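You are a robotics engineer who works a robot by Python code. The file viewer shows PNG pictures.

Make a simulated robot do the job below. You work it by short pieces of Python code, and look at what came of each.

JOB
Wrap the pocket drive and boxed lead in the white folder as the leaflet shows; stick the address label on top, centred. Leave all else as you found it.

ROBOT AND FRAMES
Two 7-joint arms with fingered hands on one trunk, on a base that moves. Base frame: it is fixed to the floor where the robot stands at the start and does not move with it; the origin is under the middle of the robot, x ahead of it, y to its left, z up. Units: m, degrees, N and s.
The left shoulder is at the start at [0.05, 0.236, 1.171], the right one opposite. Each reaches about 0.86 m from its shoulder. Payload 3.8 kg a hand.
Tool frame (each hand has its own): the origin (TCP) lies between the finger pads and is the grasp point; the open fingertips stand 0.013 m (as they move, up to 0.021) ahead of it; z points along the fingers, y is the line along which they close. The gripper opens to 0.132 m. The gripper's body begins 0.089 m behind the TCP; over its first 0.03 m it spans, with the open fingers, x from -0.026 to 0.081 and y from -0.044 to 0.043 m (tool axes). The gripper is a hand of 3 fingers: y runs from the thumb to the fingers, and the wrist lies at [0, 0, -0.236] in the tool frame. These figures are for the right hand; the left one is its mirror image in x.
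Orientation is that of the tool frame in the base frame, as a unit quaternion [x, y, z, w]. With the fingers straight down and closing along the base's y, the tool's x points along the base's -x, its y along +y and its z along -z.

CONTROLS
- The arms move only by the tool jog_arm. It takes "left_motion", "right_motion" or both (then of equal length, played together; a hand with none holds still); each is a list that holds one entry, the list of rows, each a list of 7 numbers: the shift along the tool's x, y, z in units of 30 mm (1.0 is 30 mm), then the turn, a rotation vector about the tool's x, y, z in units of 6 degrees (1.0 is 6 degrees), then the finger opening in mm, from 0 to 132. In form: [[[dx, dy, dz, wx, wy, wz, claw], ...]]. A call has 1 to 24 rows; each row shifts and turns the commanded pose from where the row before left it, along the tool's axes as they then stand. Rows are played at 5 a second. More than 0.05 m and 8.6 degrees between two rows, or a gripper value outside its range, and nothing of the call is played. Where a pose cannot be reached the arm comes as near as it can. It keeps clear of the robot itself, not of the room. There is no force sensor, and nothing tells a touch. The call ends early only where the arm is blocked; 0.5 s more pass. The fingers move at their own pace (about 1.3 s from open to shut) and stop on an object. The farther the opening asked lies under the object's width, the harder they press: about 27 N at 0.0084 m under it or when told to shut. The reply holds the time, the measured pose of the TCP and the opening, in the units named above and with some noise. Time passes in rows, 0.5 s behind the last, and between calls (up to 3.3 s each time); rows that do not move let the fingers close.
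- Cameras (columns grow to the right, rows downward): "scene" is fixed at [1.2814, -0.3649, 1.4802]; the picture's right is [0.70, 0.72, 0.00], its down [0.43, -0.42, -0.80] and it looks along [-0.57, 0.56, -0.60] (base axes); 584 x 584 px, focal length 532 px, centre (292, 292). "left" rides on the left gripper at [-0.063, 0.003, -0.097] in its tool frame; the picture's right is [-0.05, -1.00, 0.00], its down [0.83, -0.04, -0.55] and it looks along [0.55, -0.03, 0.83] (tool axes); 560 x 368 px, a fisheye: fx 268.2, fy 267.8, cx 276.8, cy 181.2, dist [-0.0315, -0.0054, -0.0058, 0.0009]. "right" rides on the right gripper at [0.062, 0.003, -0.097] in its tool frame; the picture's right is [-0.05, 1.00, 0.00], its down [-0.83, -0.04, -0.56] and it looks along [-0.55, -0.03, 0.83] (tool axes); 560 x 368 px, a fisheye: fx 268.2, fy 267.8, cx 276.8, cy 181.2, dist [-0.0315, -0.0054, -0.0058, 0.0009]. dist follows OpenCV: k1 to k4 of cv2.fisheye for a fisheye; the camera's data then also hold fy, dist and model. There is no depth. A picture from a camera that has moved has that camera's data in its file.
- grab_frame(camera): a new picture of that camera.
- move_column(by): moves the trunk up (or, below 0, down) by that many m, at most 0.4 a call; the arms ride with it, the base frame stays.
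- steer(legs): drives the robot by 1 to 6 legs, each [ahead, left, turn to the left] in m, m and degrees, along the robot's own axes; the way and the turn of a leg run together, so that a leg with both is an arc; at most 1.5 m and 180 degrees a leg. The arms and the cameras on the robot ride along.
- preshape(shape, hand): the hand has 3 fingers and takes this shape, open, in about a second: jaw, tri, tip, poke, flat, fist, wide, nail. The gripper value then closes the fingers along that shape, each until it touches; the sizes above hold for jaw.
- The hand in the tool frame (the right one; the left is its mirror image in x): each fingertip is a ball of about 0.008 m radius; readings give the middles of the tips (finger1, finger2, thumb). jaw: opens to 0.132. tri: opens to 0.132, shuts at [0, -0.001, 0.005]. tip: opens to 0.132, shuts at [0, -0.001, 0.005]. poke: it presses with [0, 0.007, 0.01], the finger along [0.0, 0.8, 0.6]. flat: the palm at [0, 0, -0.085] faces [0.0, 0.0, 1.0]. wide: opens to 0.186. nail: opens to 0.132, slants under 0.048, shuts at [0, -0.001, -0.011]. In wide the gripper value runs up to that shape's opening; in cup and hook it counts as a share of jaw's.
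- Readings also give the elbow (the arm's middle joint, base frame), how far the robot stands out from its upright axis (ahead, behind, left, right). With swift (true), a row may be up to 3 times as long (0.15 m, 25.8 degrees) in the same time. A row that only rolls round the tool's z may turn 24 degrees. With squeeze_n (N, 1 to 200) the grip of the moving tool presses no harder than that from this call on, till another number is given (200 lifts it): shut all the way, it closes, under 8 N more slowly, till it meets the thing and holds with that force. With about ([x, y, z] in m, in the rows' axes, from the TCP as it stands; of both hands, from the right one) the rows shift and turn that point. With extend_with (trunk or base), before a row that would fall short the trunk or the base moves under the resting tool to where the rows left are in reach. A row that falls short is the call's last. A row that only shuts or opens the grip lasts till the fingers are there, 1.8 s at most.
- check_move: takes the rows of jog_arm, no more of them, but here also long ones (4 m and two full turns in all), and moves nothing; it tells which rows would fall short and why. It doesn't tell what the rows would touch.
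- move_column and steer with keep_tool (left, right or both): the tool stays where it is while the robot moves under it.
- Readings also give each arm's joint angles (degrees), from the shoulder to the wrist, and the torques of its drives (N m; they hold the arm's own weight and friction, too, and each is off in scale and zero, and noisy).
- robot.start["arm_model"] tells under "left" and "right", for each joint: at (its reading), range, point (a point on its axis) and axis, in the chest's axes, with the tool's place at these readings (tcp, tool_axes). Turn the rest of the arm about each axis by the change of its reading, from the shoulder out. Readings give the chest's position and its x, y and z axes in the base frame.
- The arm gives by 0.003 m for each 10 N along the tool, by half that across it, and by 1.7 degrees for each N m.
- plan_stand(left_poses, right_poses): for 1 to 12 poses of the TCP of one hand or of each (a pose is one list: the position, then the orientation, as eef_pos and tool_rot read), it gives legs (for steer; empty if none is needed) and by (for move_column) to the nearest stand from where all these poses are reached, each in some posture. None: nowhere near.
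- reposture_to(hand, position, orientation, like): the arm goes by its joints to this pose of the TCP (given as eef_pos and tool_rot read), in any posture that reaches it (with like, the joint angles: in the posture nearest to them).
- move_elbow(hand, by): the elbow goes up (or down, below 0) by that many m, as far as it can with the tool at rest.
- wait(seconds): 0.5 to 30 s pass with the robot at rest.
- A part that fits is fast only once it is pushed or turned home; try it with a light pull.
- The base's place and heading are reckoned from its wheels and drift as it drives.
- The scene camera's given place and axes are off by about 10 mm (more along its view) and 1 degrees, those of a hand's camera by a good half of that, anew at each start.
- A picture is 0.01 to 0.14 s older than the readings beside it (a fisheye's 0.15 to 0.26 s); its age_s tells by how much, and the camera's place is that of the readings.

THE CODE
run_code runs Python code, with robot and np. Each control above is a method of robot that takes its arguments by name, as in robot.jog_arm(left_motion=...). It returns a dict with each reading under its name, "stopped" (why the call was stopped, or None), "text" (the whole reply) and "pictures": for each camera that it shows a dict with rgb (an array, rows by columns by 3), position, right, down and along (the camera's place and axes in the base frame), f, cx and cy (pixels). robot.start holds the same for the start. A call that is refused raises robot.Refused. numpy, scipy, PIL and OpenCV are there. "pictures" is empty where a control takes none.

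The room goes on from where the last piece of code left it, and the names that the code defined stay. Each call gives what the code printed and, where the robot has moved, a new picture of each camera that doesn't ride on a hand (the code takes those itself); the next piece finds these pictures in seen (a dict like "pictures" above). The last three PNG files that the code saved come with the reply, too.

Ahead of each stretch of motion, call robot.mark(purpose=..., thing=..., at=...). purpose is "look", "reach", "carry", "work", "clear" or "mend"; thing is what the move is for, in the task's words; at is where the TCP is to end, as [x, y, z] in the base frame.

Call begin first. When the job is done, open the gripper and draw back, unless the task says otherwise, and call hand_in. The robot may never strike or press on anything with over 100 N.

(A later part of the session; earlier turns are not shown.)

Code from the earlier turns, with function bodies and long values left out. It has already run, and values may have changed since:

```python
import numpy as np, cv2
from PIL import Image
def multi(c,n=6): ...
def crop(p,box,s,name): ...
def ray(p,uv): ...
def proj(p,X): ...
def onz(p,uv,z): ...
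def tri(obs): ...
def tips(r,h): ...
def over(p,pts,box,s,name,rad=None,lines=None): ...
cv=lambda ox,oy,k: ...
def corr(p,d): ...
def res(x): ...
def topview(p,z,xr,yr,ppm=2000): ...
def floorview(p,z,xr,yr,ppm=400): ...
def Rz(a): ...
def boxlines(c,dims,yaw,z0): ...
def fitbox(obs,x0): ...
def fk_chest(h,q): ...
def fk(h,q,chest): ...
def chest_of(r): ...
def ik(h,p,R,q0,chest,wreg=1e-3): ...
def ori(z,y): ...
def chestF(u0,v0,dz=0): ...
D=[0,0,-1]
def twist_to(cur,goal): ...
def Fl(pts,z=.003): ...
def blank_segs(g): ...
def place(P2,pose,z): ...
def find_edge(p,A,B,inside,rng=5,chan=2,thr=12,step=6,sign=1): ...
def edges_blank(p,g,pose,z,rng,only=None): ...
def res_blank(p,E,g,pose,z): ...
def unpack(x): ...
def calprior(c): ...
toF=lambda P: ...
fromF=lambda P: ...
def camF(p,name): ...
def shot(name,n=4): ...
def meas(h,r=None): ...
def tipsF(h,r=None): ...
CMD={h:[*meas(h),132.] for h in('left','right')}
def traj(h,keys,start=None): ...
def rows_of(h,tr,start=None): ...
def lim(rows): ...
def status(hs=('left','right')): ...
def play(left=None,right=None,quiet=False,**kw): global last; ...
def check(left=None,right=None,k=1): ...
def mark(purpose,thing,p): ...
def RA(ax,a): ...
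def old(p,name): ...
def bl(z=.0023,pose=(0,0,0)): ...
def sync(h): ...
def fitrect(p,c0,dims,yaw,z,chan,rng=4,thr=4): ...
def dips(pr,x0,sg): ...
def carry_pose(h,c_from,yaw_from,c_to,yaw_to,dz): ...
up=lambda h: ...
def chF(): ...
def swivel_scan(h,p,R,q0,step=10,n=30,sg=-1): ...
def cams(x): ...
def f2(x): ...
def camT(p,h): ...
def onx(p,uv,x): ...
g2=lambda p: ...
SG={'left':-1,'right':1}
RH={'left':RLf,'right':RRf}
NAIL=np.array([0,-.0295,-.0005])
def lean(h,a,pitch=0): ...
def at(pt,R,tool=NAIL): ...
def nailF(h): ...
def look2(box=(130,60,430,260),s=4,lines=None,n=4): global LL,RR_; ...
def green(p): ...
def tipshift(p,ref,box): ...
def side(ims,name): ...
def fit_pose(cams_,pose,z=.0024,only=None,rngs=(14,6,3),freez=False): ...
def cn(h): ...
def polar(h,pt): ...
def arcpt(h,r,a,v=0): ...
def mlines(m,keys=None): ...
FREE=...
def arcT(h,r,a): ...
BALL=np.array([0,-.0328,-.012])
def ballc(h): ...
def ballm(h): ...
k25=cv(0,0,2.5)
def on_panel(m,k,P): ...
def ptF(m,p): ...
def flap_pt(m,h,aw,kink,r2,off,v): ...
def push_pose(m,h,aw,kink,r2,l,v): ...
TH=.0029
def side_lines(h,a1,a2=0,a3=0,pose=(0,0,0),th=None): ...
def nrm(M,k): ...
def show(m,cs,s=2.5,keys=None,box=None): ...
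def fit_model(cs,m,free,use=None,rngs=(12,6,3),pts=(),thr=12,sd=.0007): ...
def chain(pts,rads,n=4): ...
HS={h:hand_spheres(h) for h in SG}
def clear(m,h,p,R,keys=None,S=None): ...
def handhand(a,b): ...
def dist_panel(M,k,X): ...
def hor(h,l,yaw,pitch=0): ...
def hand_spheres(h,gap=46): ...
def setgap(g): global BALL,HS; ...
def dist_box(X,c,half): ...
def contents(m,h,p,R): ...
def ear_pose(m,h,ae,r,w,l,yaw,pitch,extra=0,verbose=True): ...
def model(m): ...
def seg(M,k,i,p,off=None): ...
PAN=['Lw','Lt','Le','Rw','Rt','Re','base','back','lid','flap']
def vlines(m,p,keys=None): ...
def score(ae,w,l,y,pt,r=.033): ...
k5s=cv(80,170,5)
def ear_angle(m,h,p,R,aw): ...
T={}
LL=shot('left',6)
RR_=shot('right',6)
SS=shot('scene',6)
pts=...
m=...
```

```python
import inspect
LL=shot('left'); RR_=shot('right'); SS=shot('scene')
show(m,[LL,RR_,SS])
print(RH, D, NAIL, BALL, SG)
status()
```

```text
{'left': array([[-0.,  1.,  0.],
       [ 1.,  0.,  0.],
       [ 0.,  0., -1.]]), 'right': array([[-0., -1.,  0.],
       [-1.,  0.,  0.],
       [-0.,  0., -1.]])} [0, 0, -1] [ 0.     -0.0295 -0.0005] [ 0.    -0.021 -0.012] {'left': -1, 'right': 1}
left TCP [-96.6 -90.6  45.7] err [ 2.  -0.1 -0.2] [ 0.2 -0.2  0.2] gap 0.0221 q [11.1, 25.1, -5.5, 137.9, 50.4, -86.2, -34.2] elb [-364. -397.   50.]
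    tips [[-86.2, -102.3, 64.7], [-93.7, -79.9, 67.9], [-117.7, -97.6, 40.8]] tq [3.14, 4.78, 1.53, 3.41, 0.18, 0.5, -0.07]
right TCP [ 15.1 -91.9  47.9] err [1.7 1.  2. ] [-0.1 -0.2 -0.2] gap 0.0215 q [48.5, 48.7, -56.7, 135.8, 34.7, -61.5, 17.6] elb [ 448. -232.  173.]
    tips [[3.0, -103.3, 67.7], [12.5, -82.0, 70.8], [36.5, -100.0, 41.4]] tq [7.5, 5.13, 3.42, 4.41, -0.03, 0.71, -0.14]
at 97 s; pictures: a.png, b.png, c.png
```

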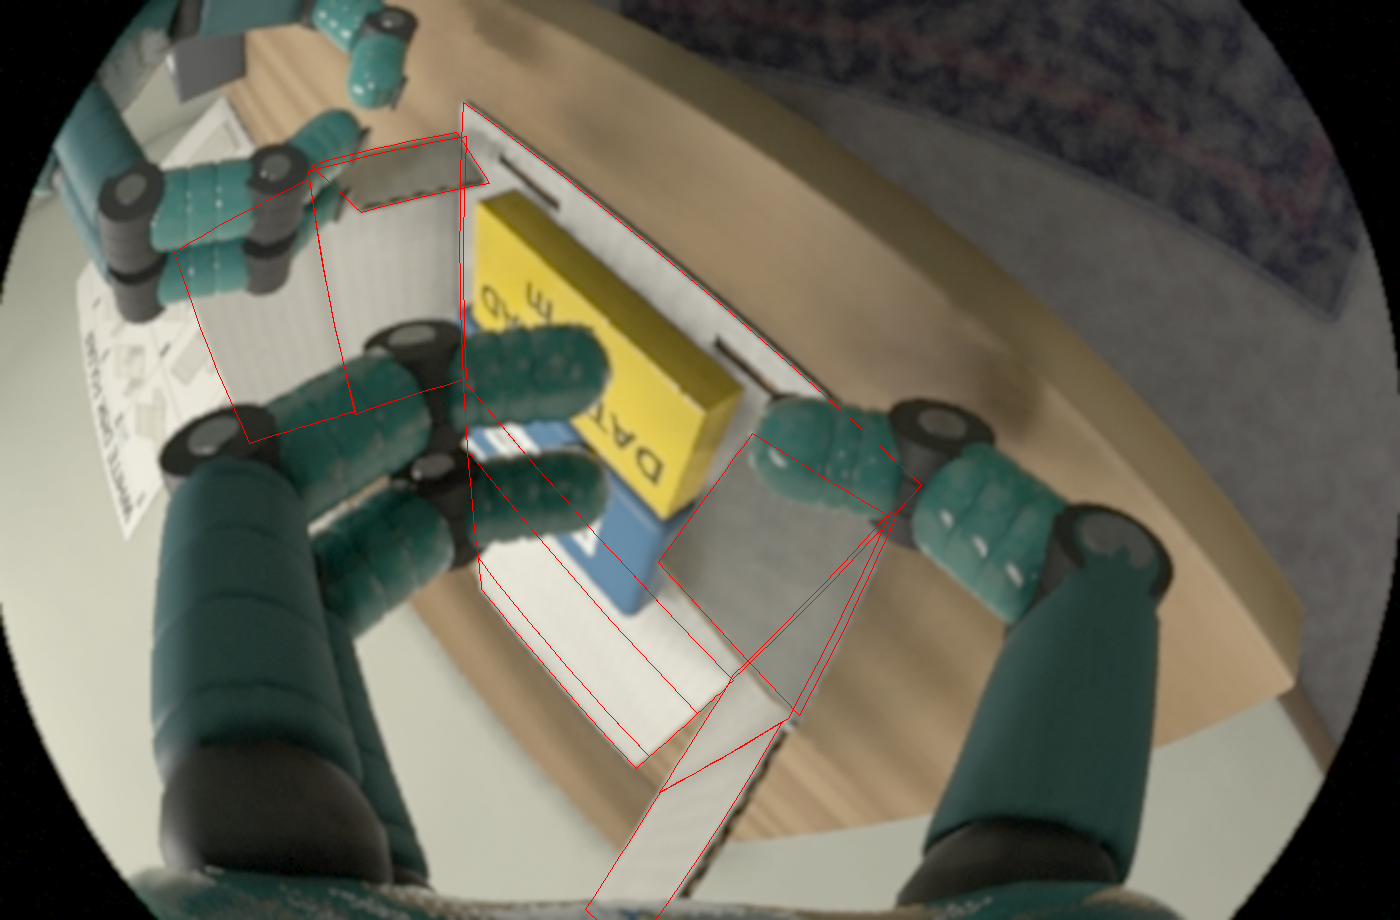

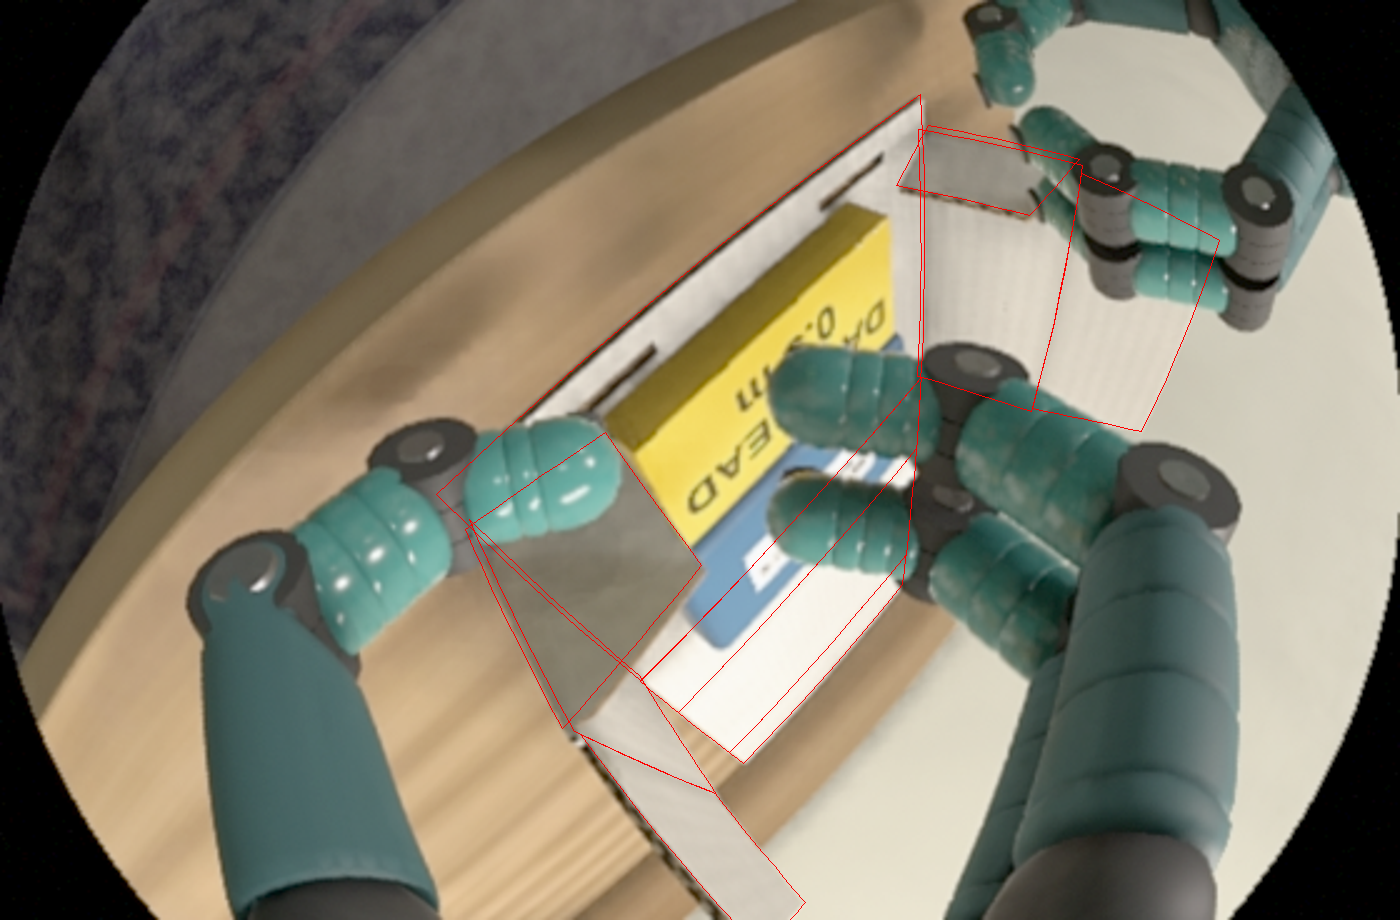

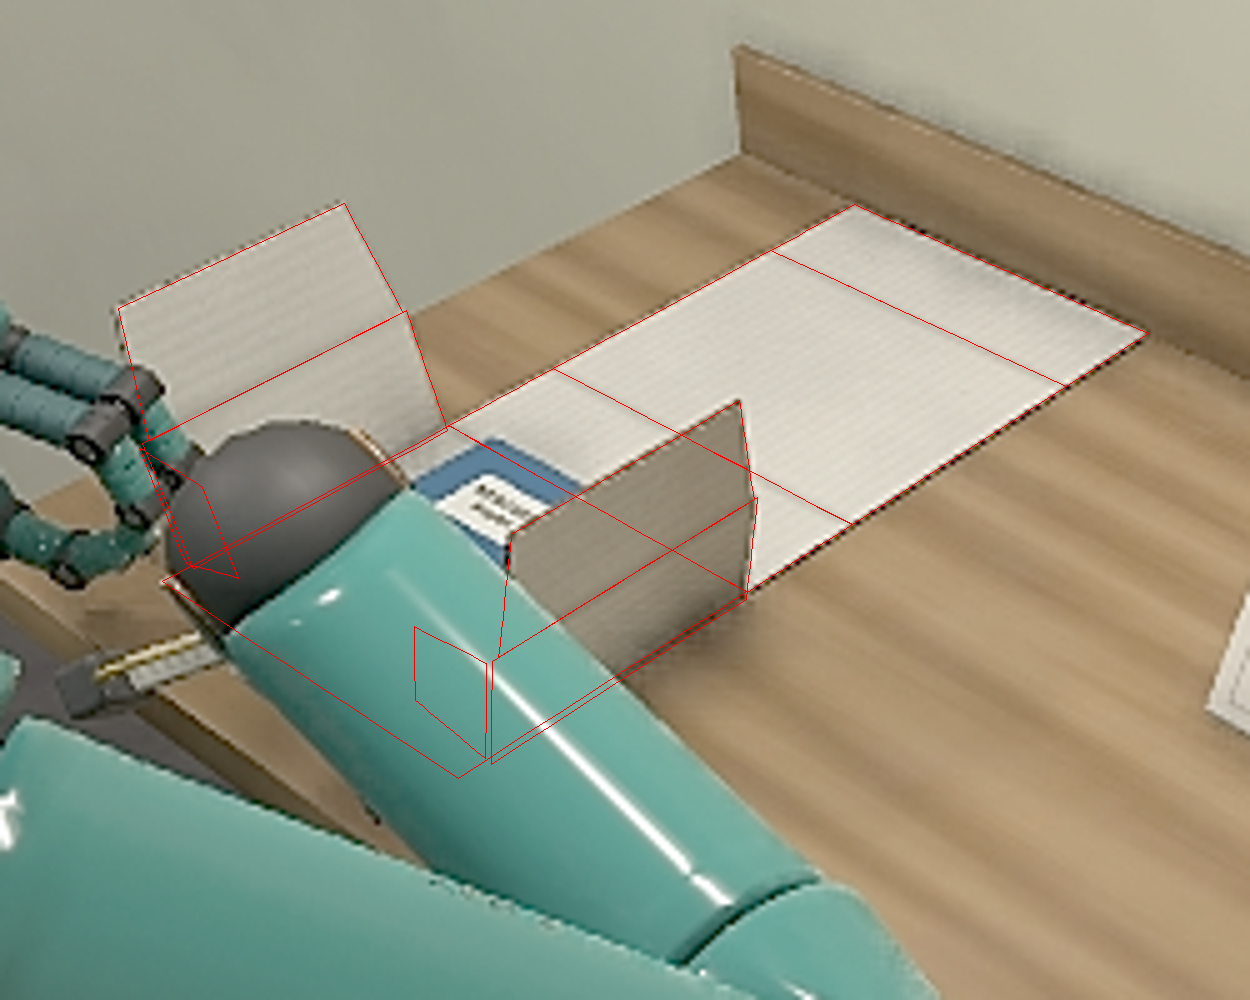

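```python
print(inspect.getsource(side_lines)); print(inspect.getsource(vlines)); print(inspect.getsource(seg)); print(FREE, PAN)
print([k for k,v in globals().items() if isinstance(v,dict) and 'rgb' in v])
LL=shot('left',8); RR_=shot('right',8)
A=Image.fromarray(g2(LL)['rgb']).crop((240,220,380,368)).resize((700,740),Image.BICUBIC)
B=Image.fromarray(g2(RR_)['rgb']).crop((170,220,310,368)).resize((700,740),Image.BICUBIC)
im=Image.new('RGB',(1400,740)); im.paste(A,(0,0)); im.paste(B,(700,0)); im.save('a.png')
A=Image.fromarray(g2(LL)['rgb']).crop((60,30,220,190)).resize((700,700),Image.BICUBIC)
B=Image.fromarray(g2(RR_)['rgb']).crop((340,30,500,190)).resize((700,700),Image.BICUBIC)
im=Image.new('RGB',(1400,700)); im.paste(A,(0,0)); im.paste(B,(700,0)); im.save('b.png')
import os; print(os.listdir('.'))
```

```text
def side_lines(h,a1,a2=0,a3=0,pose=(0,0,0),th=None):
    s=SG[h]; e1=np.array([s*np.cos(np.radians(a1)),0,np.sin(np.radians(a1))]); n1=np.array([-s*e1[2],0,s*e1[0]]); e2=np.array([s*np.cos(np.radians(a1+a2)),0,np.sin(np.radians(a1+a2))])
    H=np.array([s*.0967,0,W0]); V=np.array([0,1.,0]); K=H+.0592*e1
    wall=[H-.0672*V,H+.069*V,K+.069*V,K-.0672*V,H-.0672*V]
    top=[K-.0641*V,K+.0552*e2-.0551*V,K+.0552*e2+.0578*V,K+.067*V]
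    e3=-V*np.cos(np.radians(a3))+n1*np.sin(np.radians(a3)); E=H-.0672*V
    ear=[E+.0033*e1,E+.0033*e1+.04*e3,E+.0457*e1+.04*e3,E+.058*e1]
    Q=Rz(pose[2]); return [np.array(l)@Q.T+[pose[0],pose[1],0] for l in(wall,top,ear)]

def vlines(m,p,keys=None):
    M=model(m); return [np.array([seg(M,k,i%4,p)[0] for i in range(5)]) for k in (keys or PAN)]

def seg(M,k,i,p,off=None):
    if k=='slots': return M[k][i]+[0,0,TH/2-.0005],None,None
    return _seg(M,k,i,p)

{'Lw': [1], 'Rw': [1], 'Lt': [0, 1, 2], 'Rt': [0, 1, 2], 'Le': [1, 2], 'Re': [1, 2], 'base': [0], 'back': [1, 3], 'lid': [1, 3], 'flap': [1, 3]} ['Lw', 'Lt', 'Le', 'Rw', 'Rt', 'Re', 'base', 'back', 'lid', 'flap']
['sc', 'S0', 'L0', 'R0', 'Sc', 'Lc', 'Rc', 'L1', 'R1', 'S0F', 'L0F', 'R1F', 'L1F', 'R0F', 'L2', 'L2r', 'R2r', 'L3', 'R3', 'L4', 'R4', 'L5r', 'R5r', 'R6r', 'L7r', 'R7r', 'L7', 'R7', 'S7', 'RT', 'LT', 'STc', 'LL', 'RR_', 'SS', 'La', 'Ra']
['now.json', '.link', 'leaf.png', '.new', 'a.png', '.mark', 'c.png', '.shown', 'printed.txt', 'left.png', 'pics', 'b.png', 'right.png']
at 97 s; pictures: a.png, b.png
```

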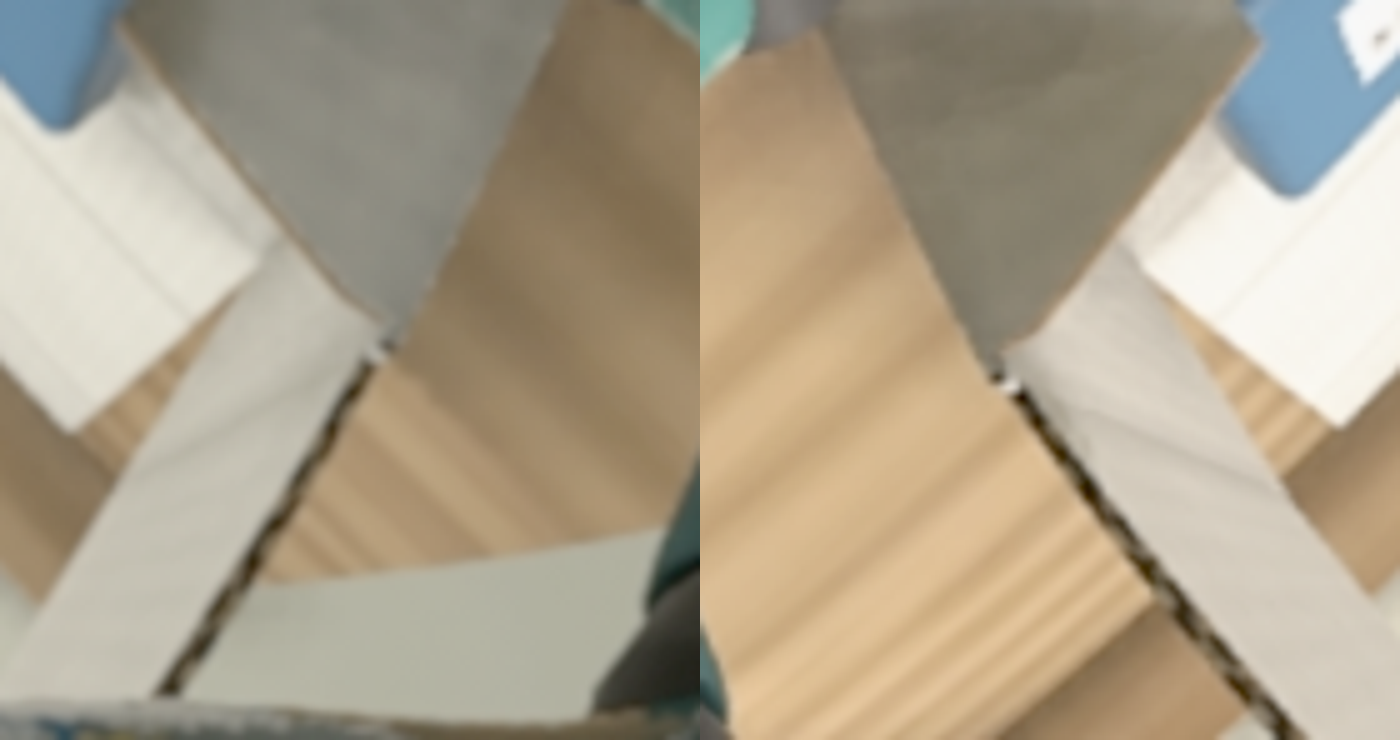

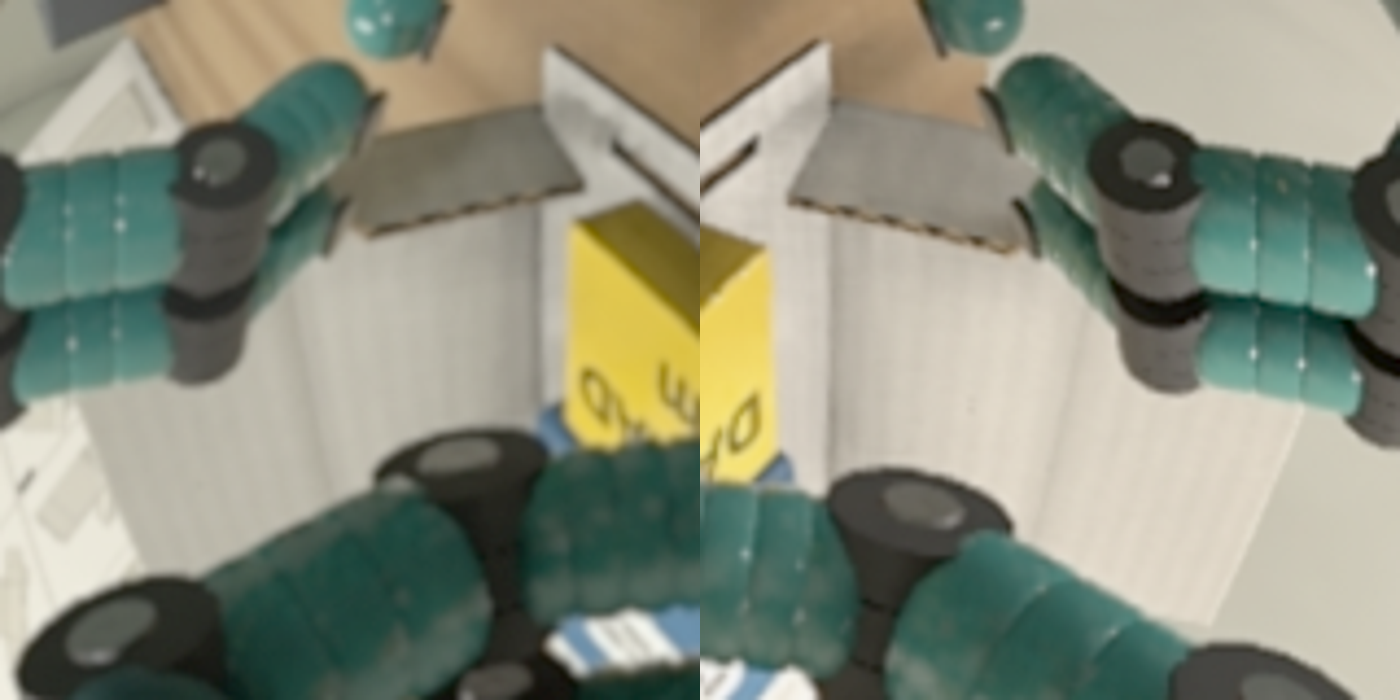

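View leaf.png

```text
The path leaf.png is not an absolute path, it should start with `/`. Maybe you meant /leaf.png?
```

```python
print(os.getcwd()); im=Image.open('leaf.png'); print(im.size); im.save('a.png')
```

```text
/workdir/runs/start0
(1370, 1450)
at 97 s; pictures: a.png
```

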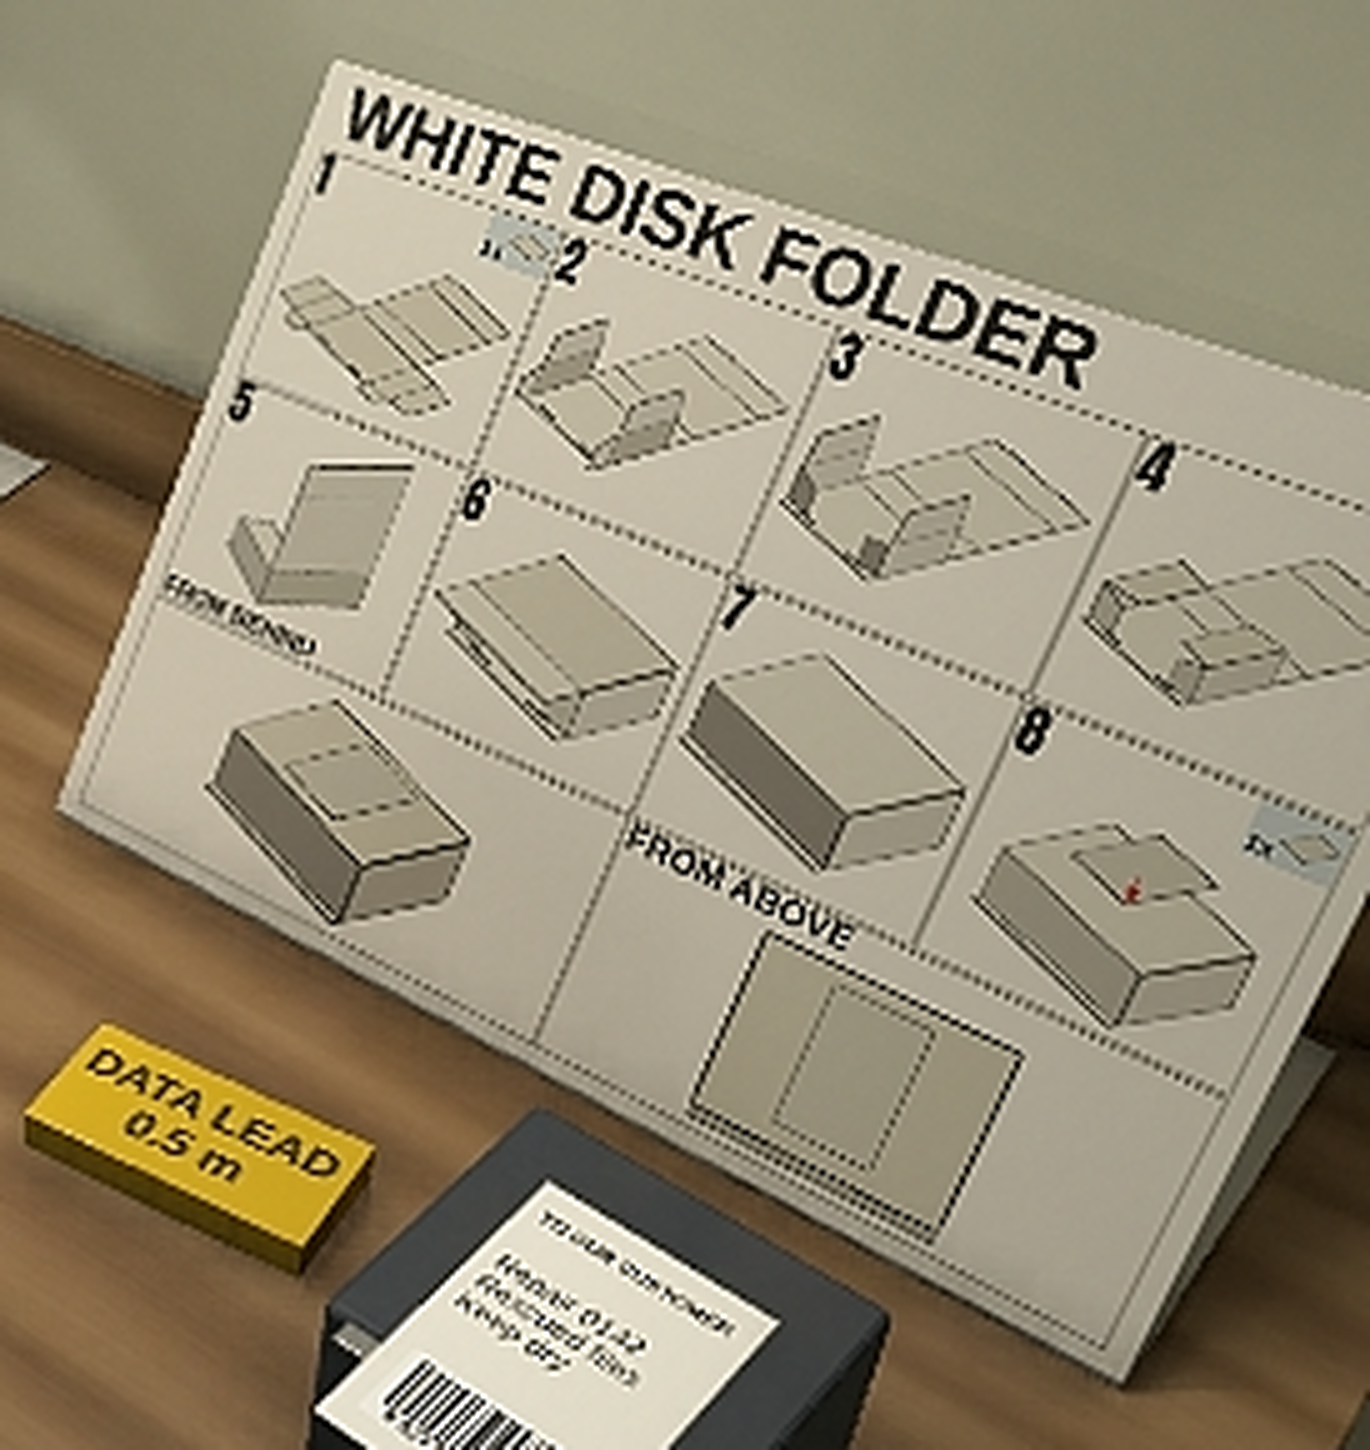

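```python
FN=np.array([0,.027,0.])
def flapstate(phi):
    aw=min(93,76+.62*(phi-76)); return aw,phi-aw
def keysA(h,phis,row0):
    s=SG[h]; K=[]
    for i,phi in enumerate(phis):
        aw,k=flapstate(phi); l=np.interp(phi,[76,110,180,210],[52,48,20,9]); r2=np.interp(phi,[76,120,206],[.042,.040,.045])
        R=hor(h,l,0,0); K.append((row0[i],at(flap_pt(m,h,aw,k,r2,TH/2,-.004),R,FN),R,46))
    return K
TA={}
for h in SG:
    s=SG[h]
    R1=hor(h,48,14,5); R2=hor(h,52,2,1)
    K=[(4,at(ptF(m,[s*.122,-.098,.082]),R1,FN),R1,34),(7,at(ptF(m,[s*.142,-.050,.097]),R2,FN),R2,46)]
    K+=keysA(h,[80,108,136,160,180],[10,13,16,19,22])
    TA[h]=traj(h,K)
for i in range(len(TA['left'])):
    o=[]
    phi=np.interp(i+1,[9,10,13,16,19,22],[76,80,108,136,160,180]); aw,k=flapstate(phi); mm=dict(m,Lw=aw,Rw=aw,Lt=k,Rt=k) if i>=9 else m
    for h in SG:
        p,R,c=TA[h][i]; cl=clear(mm,h,p,R,[h[0].upper()+x for x in 'wte'],hand_spheres(h,c)); o.append(cl)
    print(i+1,round(phi),o,handhand(TA['left'][i],TA['right'][i]))
check(TA['left'],TA['right'])
```

```text
1 76 [{'Lw': (32.9, 0), 'Lt': (39.4, 0), 'Le': (20.0, 24), 'desk': (24.4, 4)}, {'Rw': (34.8, 1), 'Rt': (41.3, 0), 'Re': (19.7, 24), 'desk': (24.4, 4)}] 88.7
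2 76 [{'Lw': (25.1, 24), 'Lt': (25.6, 24), 'Le': (22.5, 24), 'desk': (26.7, 4)}, {'Rw': (25.6, 24), 'Rt': (25.6, 24), 'Re': (22.4, 24), 'desk': (26.7, 4)}] 141.9
3 76 [{'Lw': (27.5, 24), 'Lt': (21.7, 24), 'Le': (27.6, 24), 'desk': (29.4, 4)}, {'Rw': (27.4, 24), 'Rt': (22.1, 24), 'Re': (27.5, 24), 'desk': (29.4, 4)}] 196.2
4 76 [{'Lw': (37.3, 24), 'Lt': (24.7, 26), 'Le': (38.0, 24), 'desk': (31.7, 4)}, {'Rw': (37.9, 24), 'Rt': (26.1, 28), 'Re': (38.7, 24), 'desk': (31.7, 4)}] 233.2
5 76 [{'Lw': (43.0, 24), 'Lt': (18.0, 27), 'Le': (44.3, 24), 'desk': (34.0, 4)}, {'Rw': (43.9, 24), 'Rt': (21.8, 28), 'Re': (45.3, 24), 'desk': (34.0, 4)}] 255.7
6 76 [{'Lw': (50.5, 24), 'Lt': (9.3, 26), 'Le': (51.9, 12), 'desk': (36.2, 4)}, {'Rw': (51.5, 24), 'Rt': (17.5, 27), 'Re': (52.8, 12), 'desk': (36.2, 4)}] 274.6
7 76 [{'Lw': (53.8, 12), 'Lt': (12.2, 25), 'Le': (55.5, 12), 'desk': (37.5, 4)}, {'Rw': (54.6, 12), 'Rt': (20.2, 26), 'Re': (56.4, 12), 'desk': (37.5, 4)}] 282.7
8 76 [{'Lw': (52.1, 12), 'Lt': (7.4, 13), 'Le': (57.6, 12), 'desk': (38.0, 4)}, {'Rw': (52.6, 12), 'Rt': (15.3, 14), 'Re': (58.2, 12), 'desk': (38.0, 4)}] 274.5
9 76 [{'Lw': (47.9, 12), 'Lt': (-1.4, 13), 'Le': (62.7, 12), 'desk': (38.3, 4)}, {'Rw': (48.2, 12), 'Rt': (6.4, 13), 'Re': (63.0, 12), 'desk': (38.3, 4)}] 255.1
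10 80 [{'Lw': (44.8, 24), 'Lt': (-4.4, 25), 'Le': (65.7, 12), 'desk': (38.8, 4)}, {'Rw': (44.8, 12), 'Rt': (-4.4, 13), 'Re': (65.7, 12), 'desk': (38.8, 4)}] 233.6
11 89 [{'Lw': (40.6, 0), 'Lt': (-2.0, 25), 'Le': (64.0, 12), 'desk': (39.4, 4)}, {'Rw': (40.7, 0), 'Rt': (-1.9, 25), 'Re': (64.1, 12), 'desk': (39.4, 4)}] 209.6
12 99 [{'Lw': (34.3, 0), 'Lt': (-0.5, 25), 'Le': (63.1, 12), 'desk': (40.4, 4)}, {'Rw': (34.4, 0), 'Rt': (-0.4, 25), 'Re': (63.1, 12), 'desk': (40.4, 4)}] 182.7
13 108 [{'Lw': (28.4, 0), 'Lt': (1.1, 25), 'Le': (63.1, 12), 'desk': (41.7, 4)}, {'Rw': (28.4, 0), 'Rt': (1.1, 13), 'Re': (63.0, 12), 'desk': (41.7, 4)}] 161.4
14 117 [{'Lw': (23.5, 0), 'Lt': (1.9, 24), 'Le': (62.0, 0), 'desk': (43.1, 4)}, {'Rw': (23.5, 0), 'Rt': (1.9, 12), 'Re': (62.0, 0), 'desk': (43.1, 4)}] 145.8
15 127 [{'Lw': (20.0, 0), 'Lt': (2.3, 12), 'Le': (60.4, 0), 'desk': (44.4, 4)}, {'Rw': (20.0, 0), 'Rt': (2.3, 12), 'Re': (60.5, 0), 'desk': (44.4, 4)}] 131.0
16 136 [{'Lw': (17.1, 0), 'Lt': (3.1, 12), 'Le': (59.2, 0), 'desk': (45.3, 4)}, {'Rw': (17.1, 0), 'Rt': (3.1, 12), 'Re': (59.3, 0), 'desk': (45.3, 4)}] 118.0
17 144 [{'Lw': (14.2, 0), 'Lt': (3.2, 12), 'Le': (58.1, 0), 'desk': (45.6, 4)}, {'Rw': (14.2, 0), 'Rt': (3.2, 12), 'Re': (58.1, 0), 'desk': (45.6, 4)}] 106.5
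18 152 [{'Lw': (11.5, 0), 'Lt': (3.2, 12), 'Le': (57.2, 0), 'desk': (45.2, 4)}, {'Rw': (11.5, 0), 'Rt': (3.2, 24), 'Re': (57.2, 0), 'desk': (45.2, 4)}] 96.1
19 160 [{'Lw': (9.8, 0), 'Lt': (3.8, 24), 'Le': (55.2, 12), 'desk': (44.5, 4)}, {'Rw': (9.8, 0), 'Rt': (3.8, 12), 'Re': (56.3, 12), 'desk': (44.5, 4)}] 88.1
20 167 [{'Lw': (8.6, 0), 'Lt': (2.8, 24), 'Le': (52.6, 12), 'desk': (43.4, 4)}, {'Rw': (8.6, 0), 'Rt': (2.8, 24), 'Re': (53.8, 12), 'desk': (43.4, 4)}] 78.6
21 173 [{'Lw': (7.6, 0), 'Lt': (1.9, 12), 'Le': (49.9, 12), 'desk': (42.1, 4)}, {'Rw': (7.6, 0), 'Rt': (1.9, 12), 'Re': (51.5, 12), 'desk': (42.1, 4)}] 68.9
22 180 [{'Lw': (7.1, 0), 'Lt': (3.9, 12), 'Le': (48.6, 12), 'desk': (41.3, 4)}, {'Rw': (7.1, 0), 'Rt': (3.9, 12), 'Re': (50.3, 12), 'desk': (41.3, 4)}] 64.3
left 22 (np.float64(25.1), np.float64(5.6))
right 22 (np.float64(26.9), np.float64(5.5))
every row is in reach
left fingertips at the last pose, as now bent (base frame): [[0.411, 0.052, 0.869], [0.409, 0.076, 0.869], [0.373, 0.06, 0.856]]
right fingertips at the last pose, as now bent (base frame): [[0.534, 0.067, 0.87], [0.531, 0.091, 0.87], [0.57, 0.084, 0.856]]
at 97 s; pictures: scene
```

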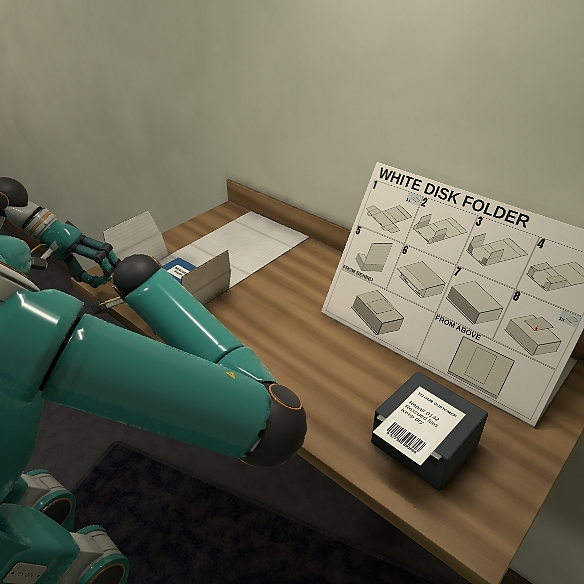

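```python
TA={}
for h in SG:
    s=SG[h]; R1=hor(h,48,14,5); R2=hor(h,51,4,1); R3=hor(h,52,0,0)
    K=[(4,at(ptF(m,[s*.126,-.098,.082]),R1,FN),R1,34),(7,at(ptF(m,[s*.146,-.052,.095]),R2,FN),R2,46),(10,at(ptF(m,[s*.138,-.006,.098]),R3,FN),R3,46)]
    TA[h]=traj(h,K)
    print(h,[min(v[0] for v in clear(m,h,p,R,[h[0].upper()+x for x in 'wte'],hand_spheres(h,c)).values()) for p,R,c in TA[h]])
mark('reach','top flaps of the white folder',TA['right'][-1][0])
play(TA['left'],TA['right']); setgap(46)
LL=shot('left'); RR_=shot('right'); SS=shot('scene')
show(m,[LL,RR_,SS])
```

```text
left [20.0, 22.5, 21.9, 25.5, 19.9, 12.8, 15.3, 13.1, 10.3, 8.0]
right [19.8, 22.5, 22.7, 27.4, 24.3, 20.8, 23.1, 21.1, 18.3, 16.2]
["left joints allow a turn about the tool's z of: [100.0, -230.0]", "right joints allow a turn about the tool's z of: [260.0, -110.0]"]
t 99.3 chest [   8. -446.  357.]
left TCP [-193.     2.2   77.5] err [ 0.  -1.6  0.8] [ 0.1 -0.   0.1] gap 0.0428 q [31.9, 38.3, 5.2, 96.8, 90.2, -97.2, -64.3] elb [-416. -275.  118.]
    tips [[-182.7, -9.3, 108.6], [-182.3, 14.1, 107.2], [-221.7, 2.5, 59.9]] tq [7.51, 12.17, 3.34, 2.6, 0.5, 0.2, -0.13]
right TCP [117.    1.3  76.2] err [ 0.9  1.5 -0.5] [0.  0.1 0.2] gap 0.0423 q [58.8, 64.7, -54.3, 102.0, 118.1, -49.5, -62.7] elb [ 493. -224.  269.]
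    tips [[105.9, -10.5, 105.8], [105.6, 13.4, 106.6], [146.2, 0.6, 58.4]] tq [8.92, 8.85, 4.97, 2.82, 0.49, 0.46, -0.06]
at 99 s; pictures: scene, a.png, b.png, c.png
```

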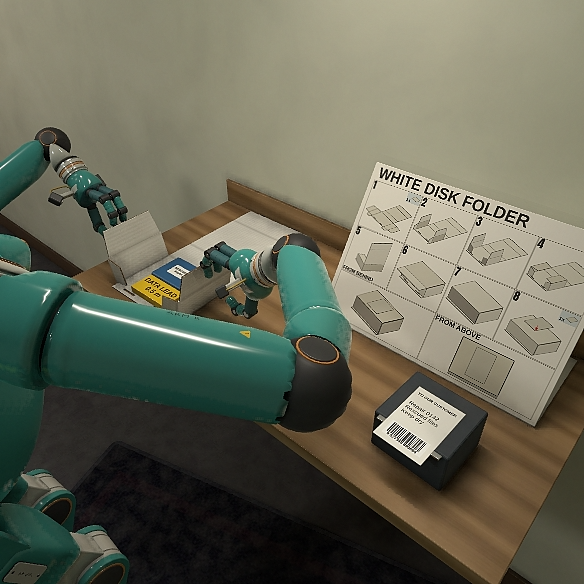

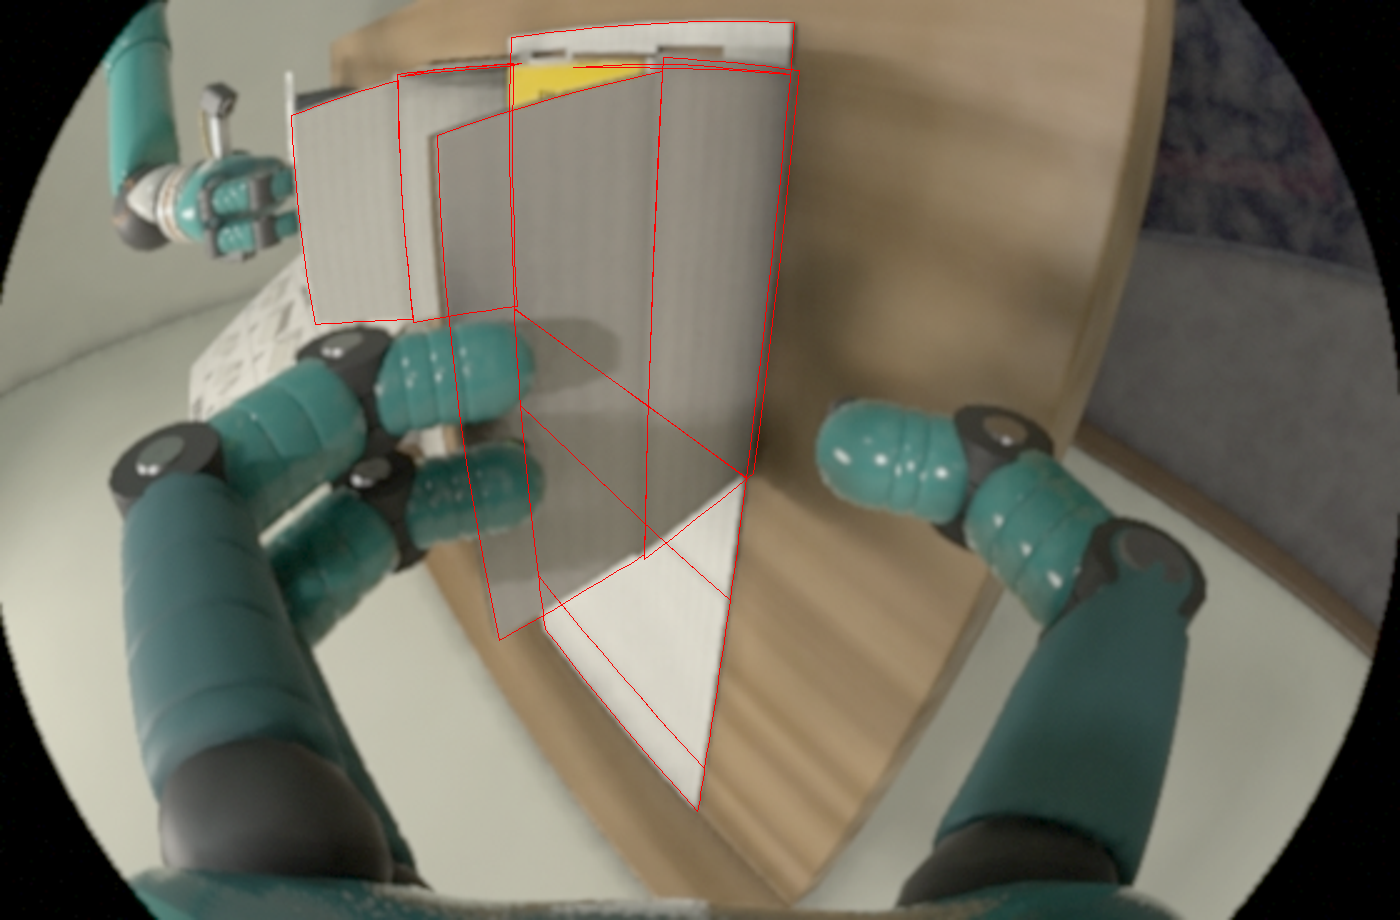

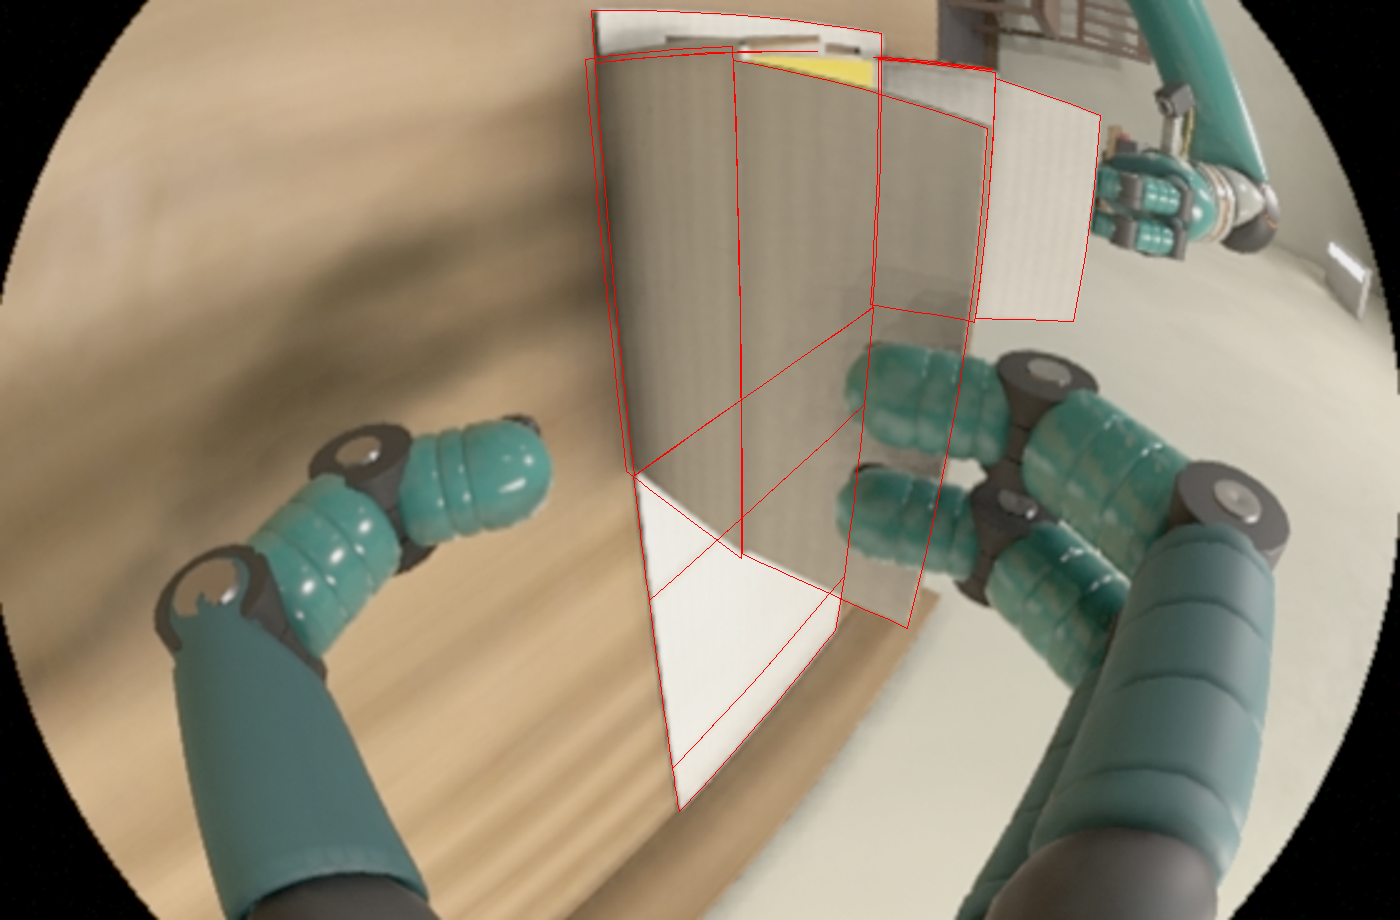

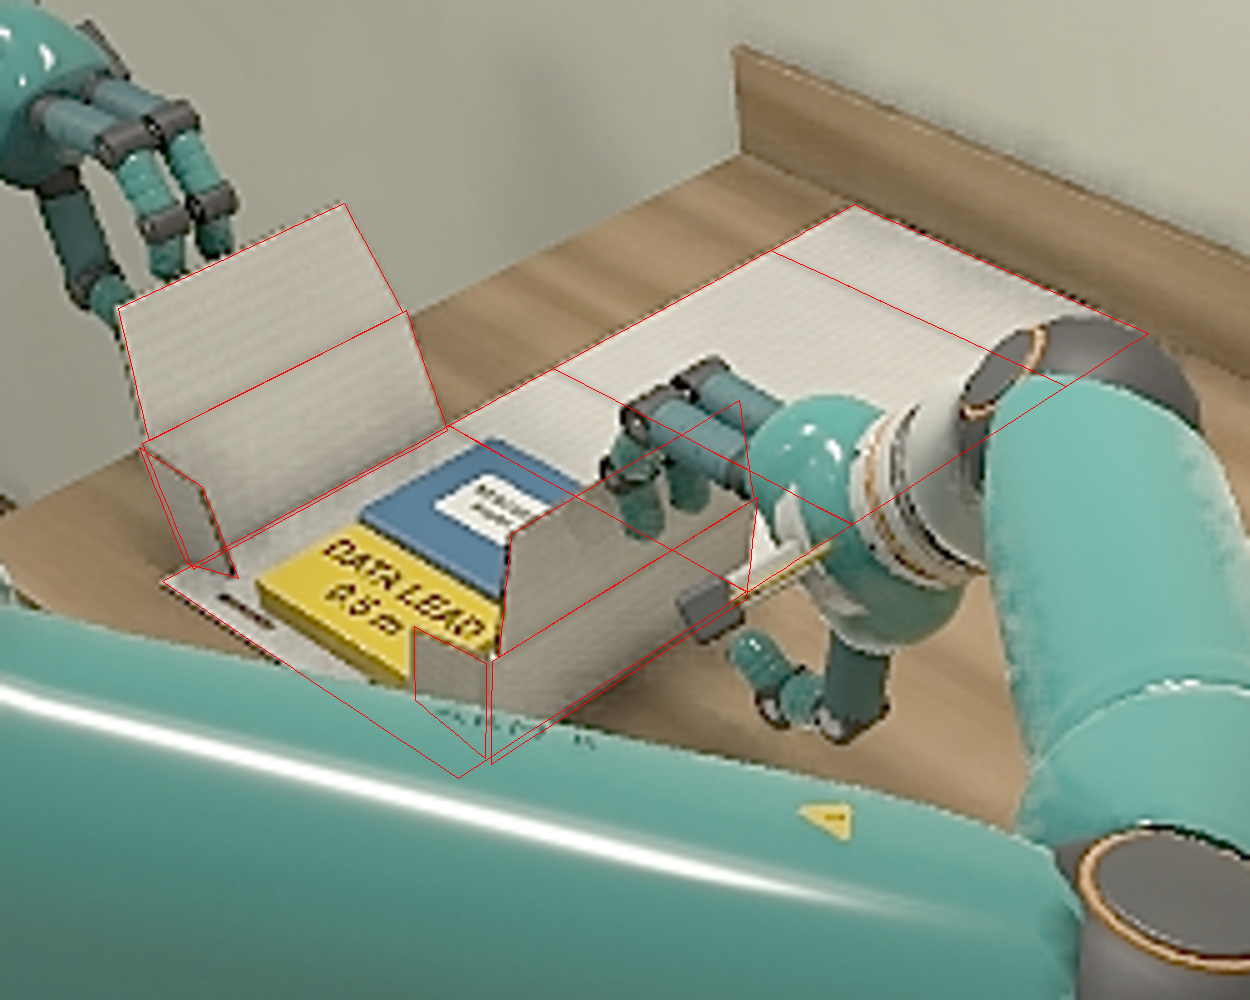

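```python
TB={h:traj(h,keysA(h,[100,128,155,182,205],[3,6,9,12,15])) for h in SG}
aw,k=flapstate(205); mm=dict(m,Lw=aw,Rw=aw,Lt=k,Rt=k)
for h in SG: print(clear(mm,h,*TB[h][-1][:2],[h[0].upper()+x for x in 'wte']),contents(mm,h,*TB[h][-1][:2]),lim(rows_of(h,TB[h])))
print(handhand(TB['left'][-1],TB['right'][-1]))
mark('work','top flaps of the white folder',TB['right'][-1][0])
play(TB['left'],TB['right'])
LL=shot('left'); RR_=shot('right'); SS=shot('scene')
show(mm,[LL,RR_,SS])
```

```text
{'Lw': (9.5, 0), 'Lt': (3.2, 12), 'Le': (42.1, 12), 'desk': (32.7, 0)} 26.1 (np.float64(19.3), np.float64(3.7))
{'Rw': (9.5, 0), 'Rt': (3.2, 12), 'Re': (44.2, 12), 'desk': (32.7, 0)} 26.1 (np.float64(19.3), np.float64(3.7))
34.1
["left joints allow a turn about the tool's z of: [140.0, -210.0]", "right joints allow a turn about the tool's z of: [190.0, -150.0]"]
t 102.8 chest [   8. -446.  357.]
left TCP [-117.1    4.9   35.1] err [ 0.1  0.1 -0.1] [ 0.2 -0.2  0.2] gap 0.0448 q [54.8, 42.1, -34.3, 105.9, 65.8, -99.8, -32.7] elb [-390. -171.  183.]
    tips [[-88.5, -7.1, 51.0], [-87.1, 16.3, 50.8], [-150.3, 5.2, 40.6]] tq [8.86, 8.58, 4.95, 1.61, -0.14, -0.01, -0.12]
right TCP [42.3  4.6 36.4] err [2.  1.8 1.2] [ 0.  -0.  -0.1] gap 0.0455 q [89.5, 42.4, -79.3, 98.2, 85.1, -69.5, -16.2] elb [ 359. -108.  324.]
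    tips [[12.8, -7.1, 52.0], [12.7, 16.7, 52.0], [76.0, 3.6, 42.3]] tq [11.66, 5.1, 4.17, 0.36, -0.04, -0.02, -0.1]
at 103 s; pictures: scene, a.png, b.png, c.png
```

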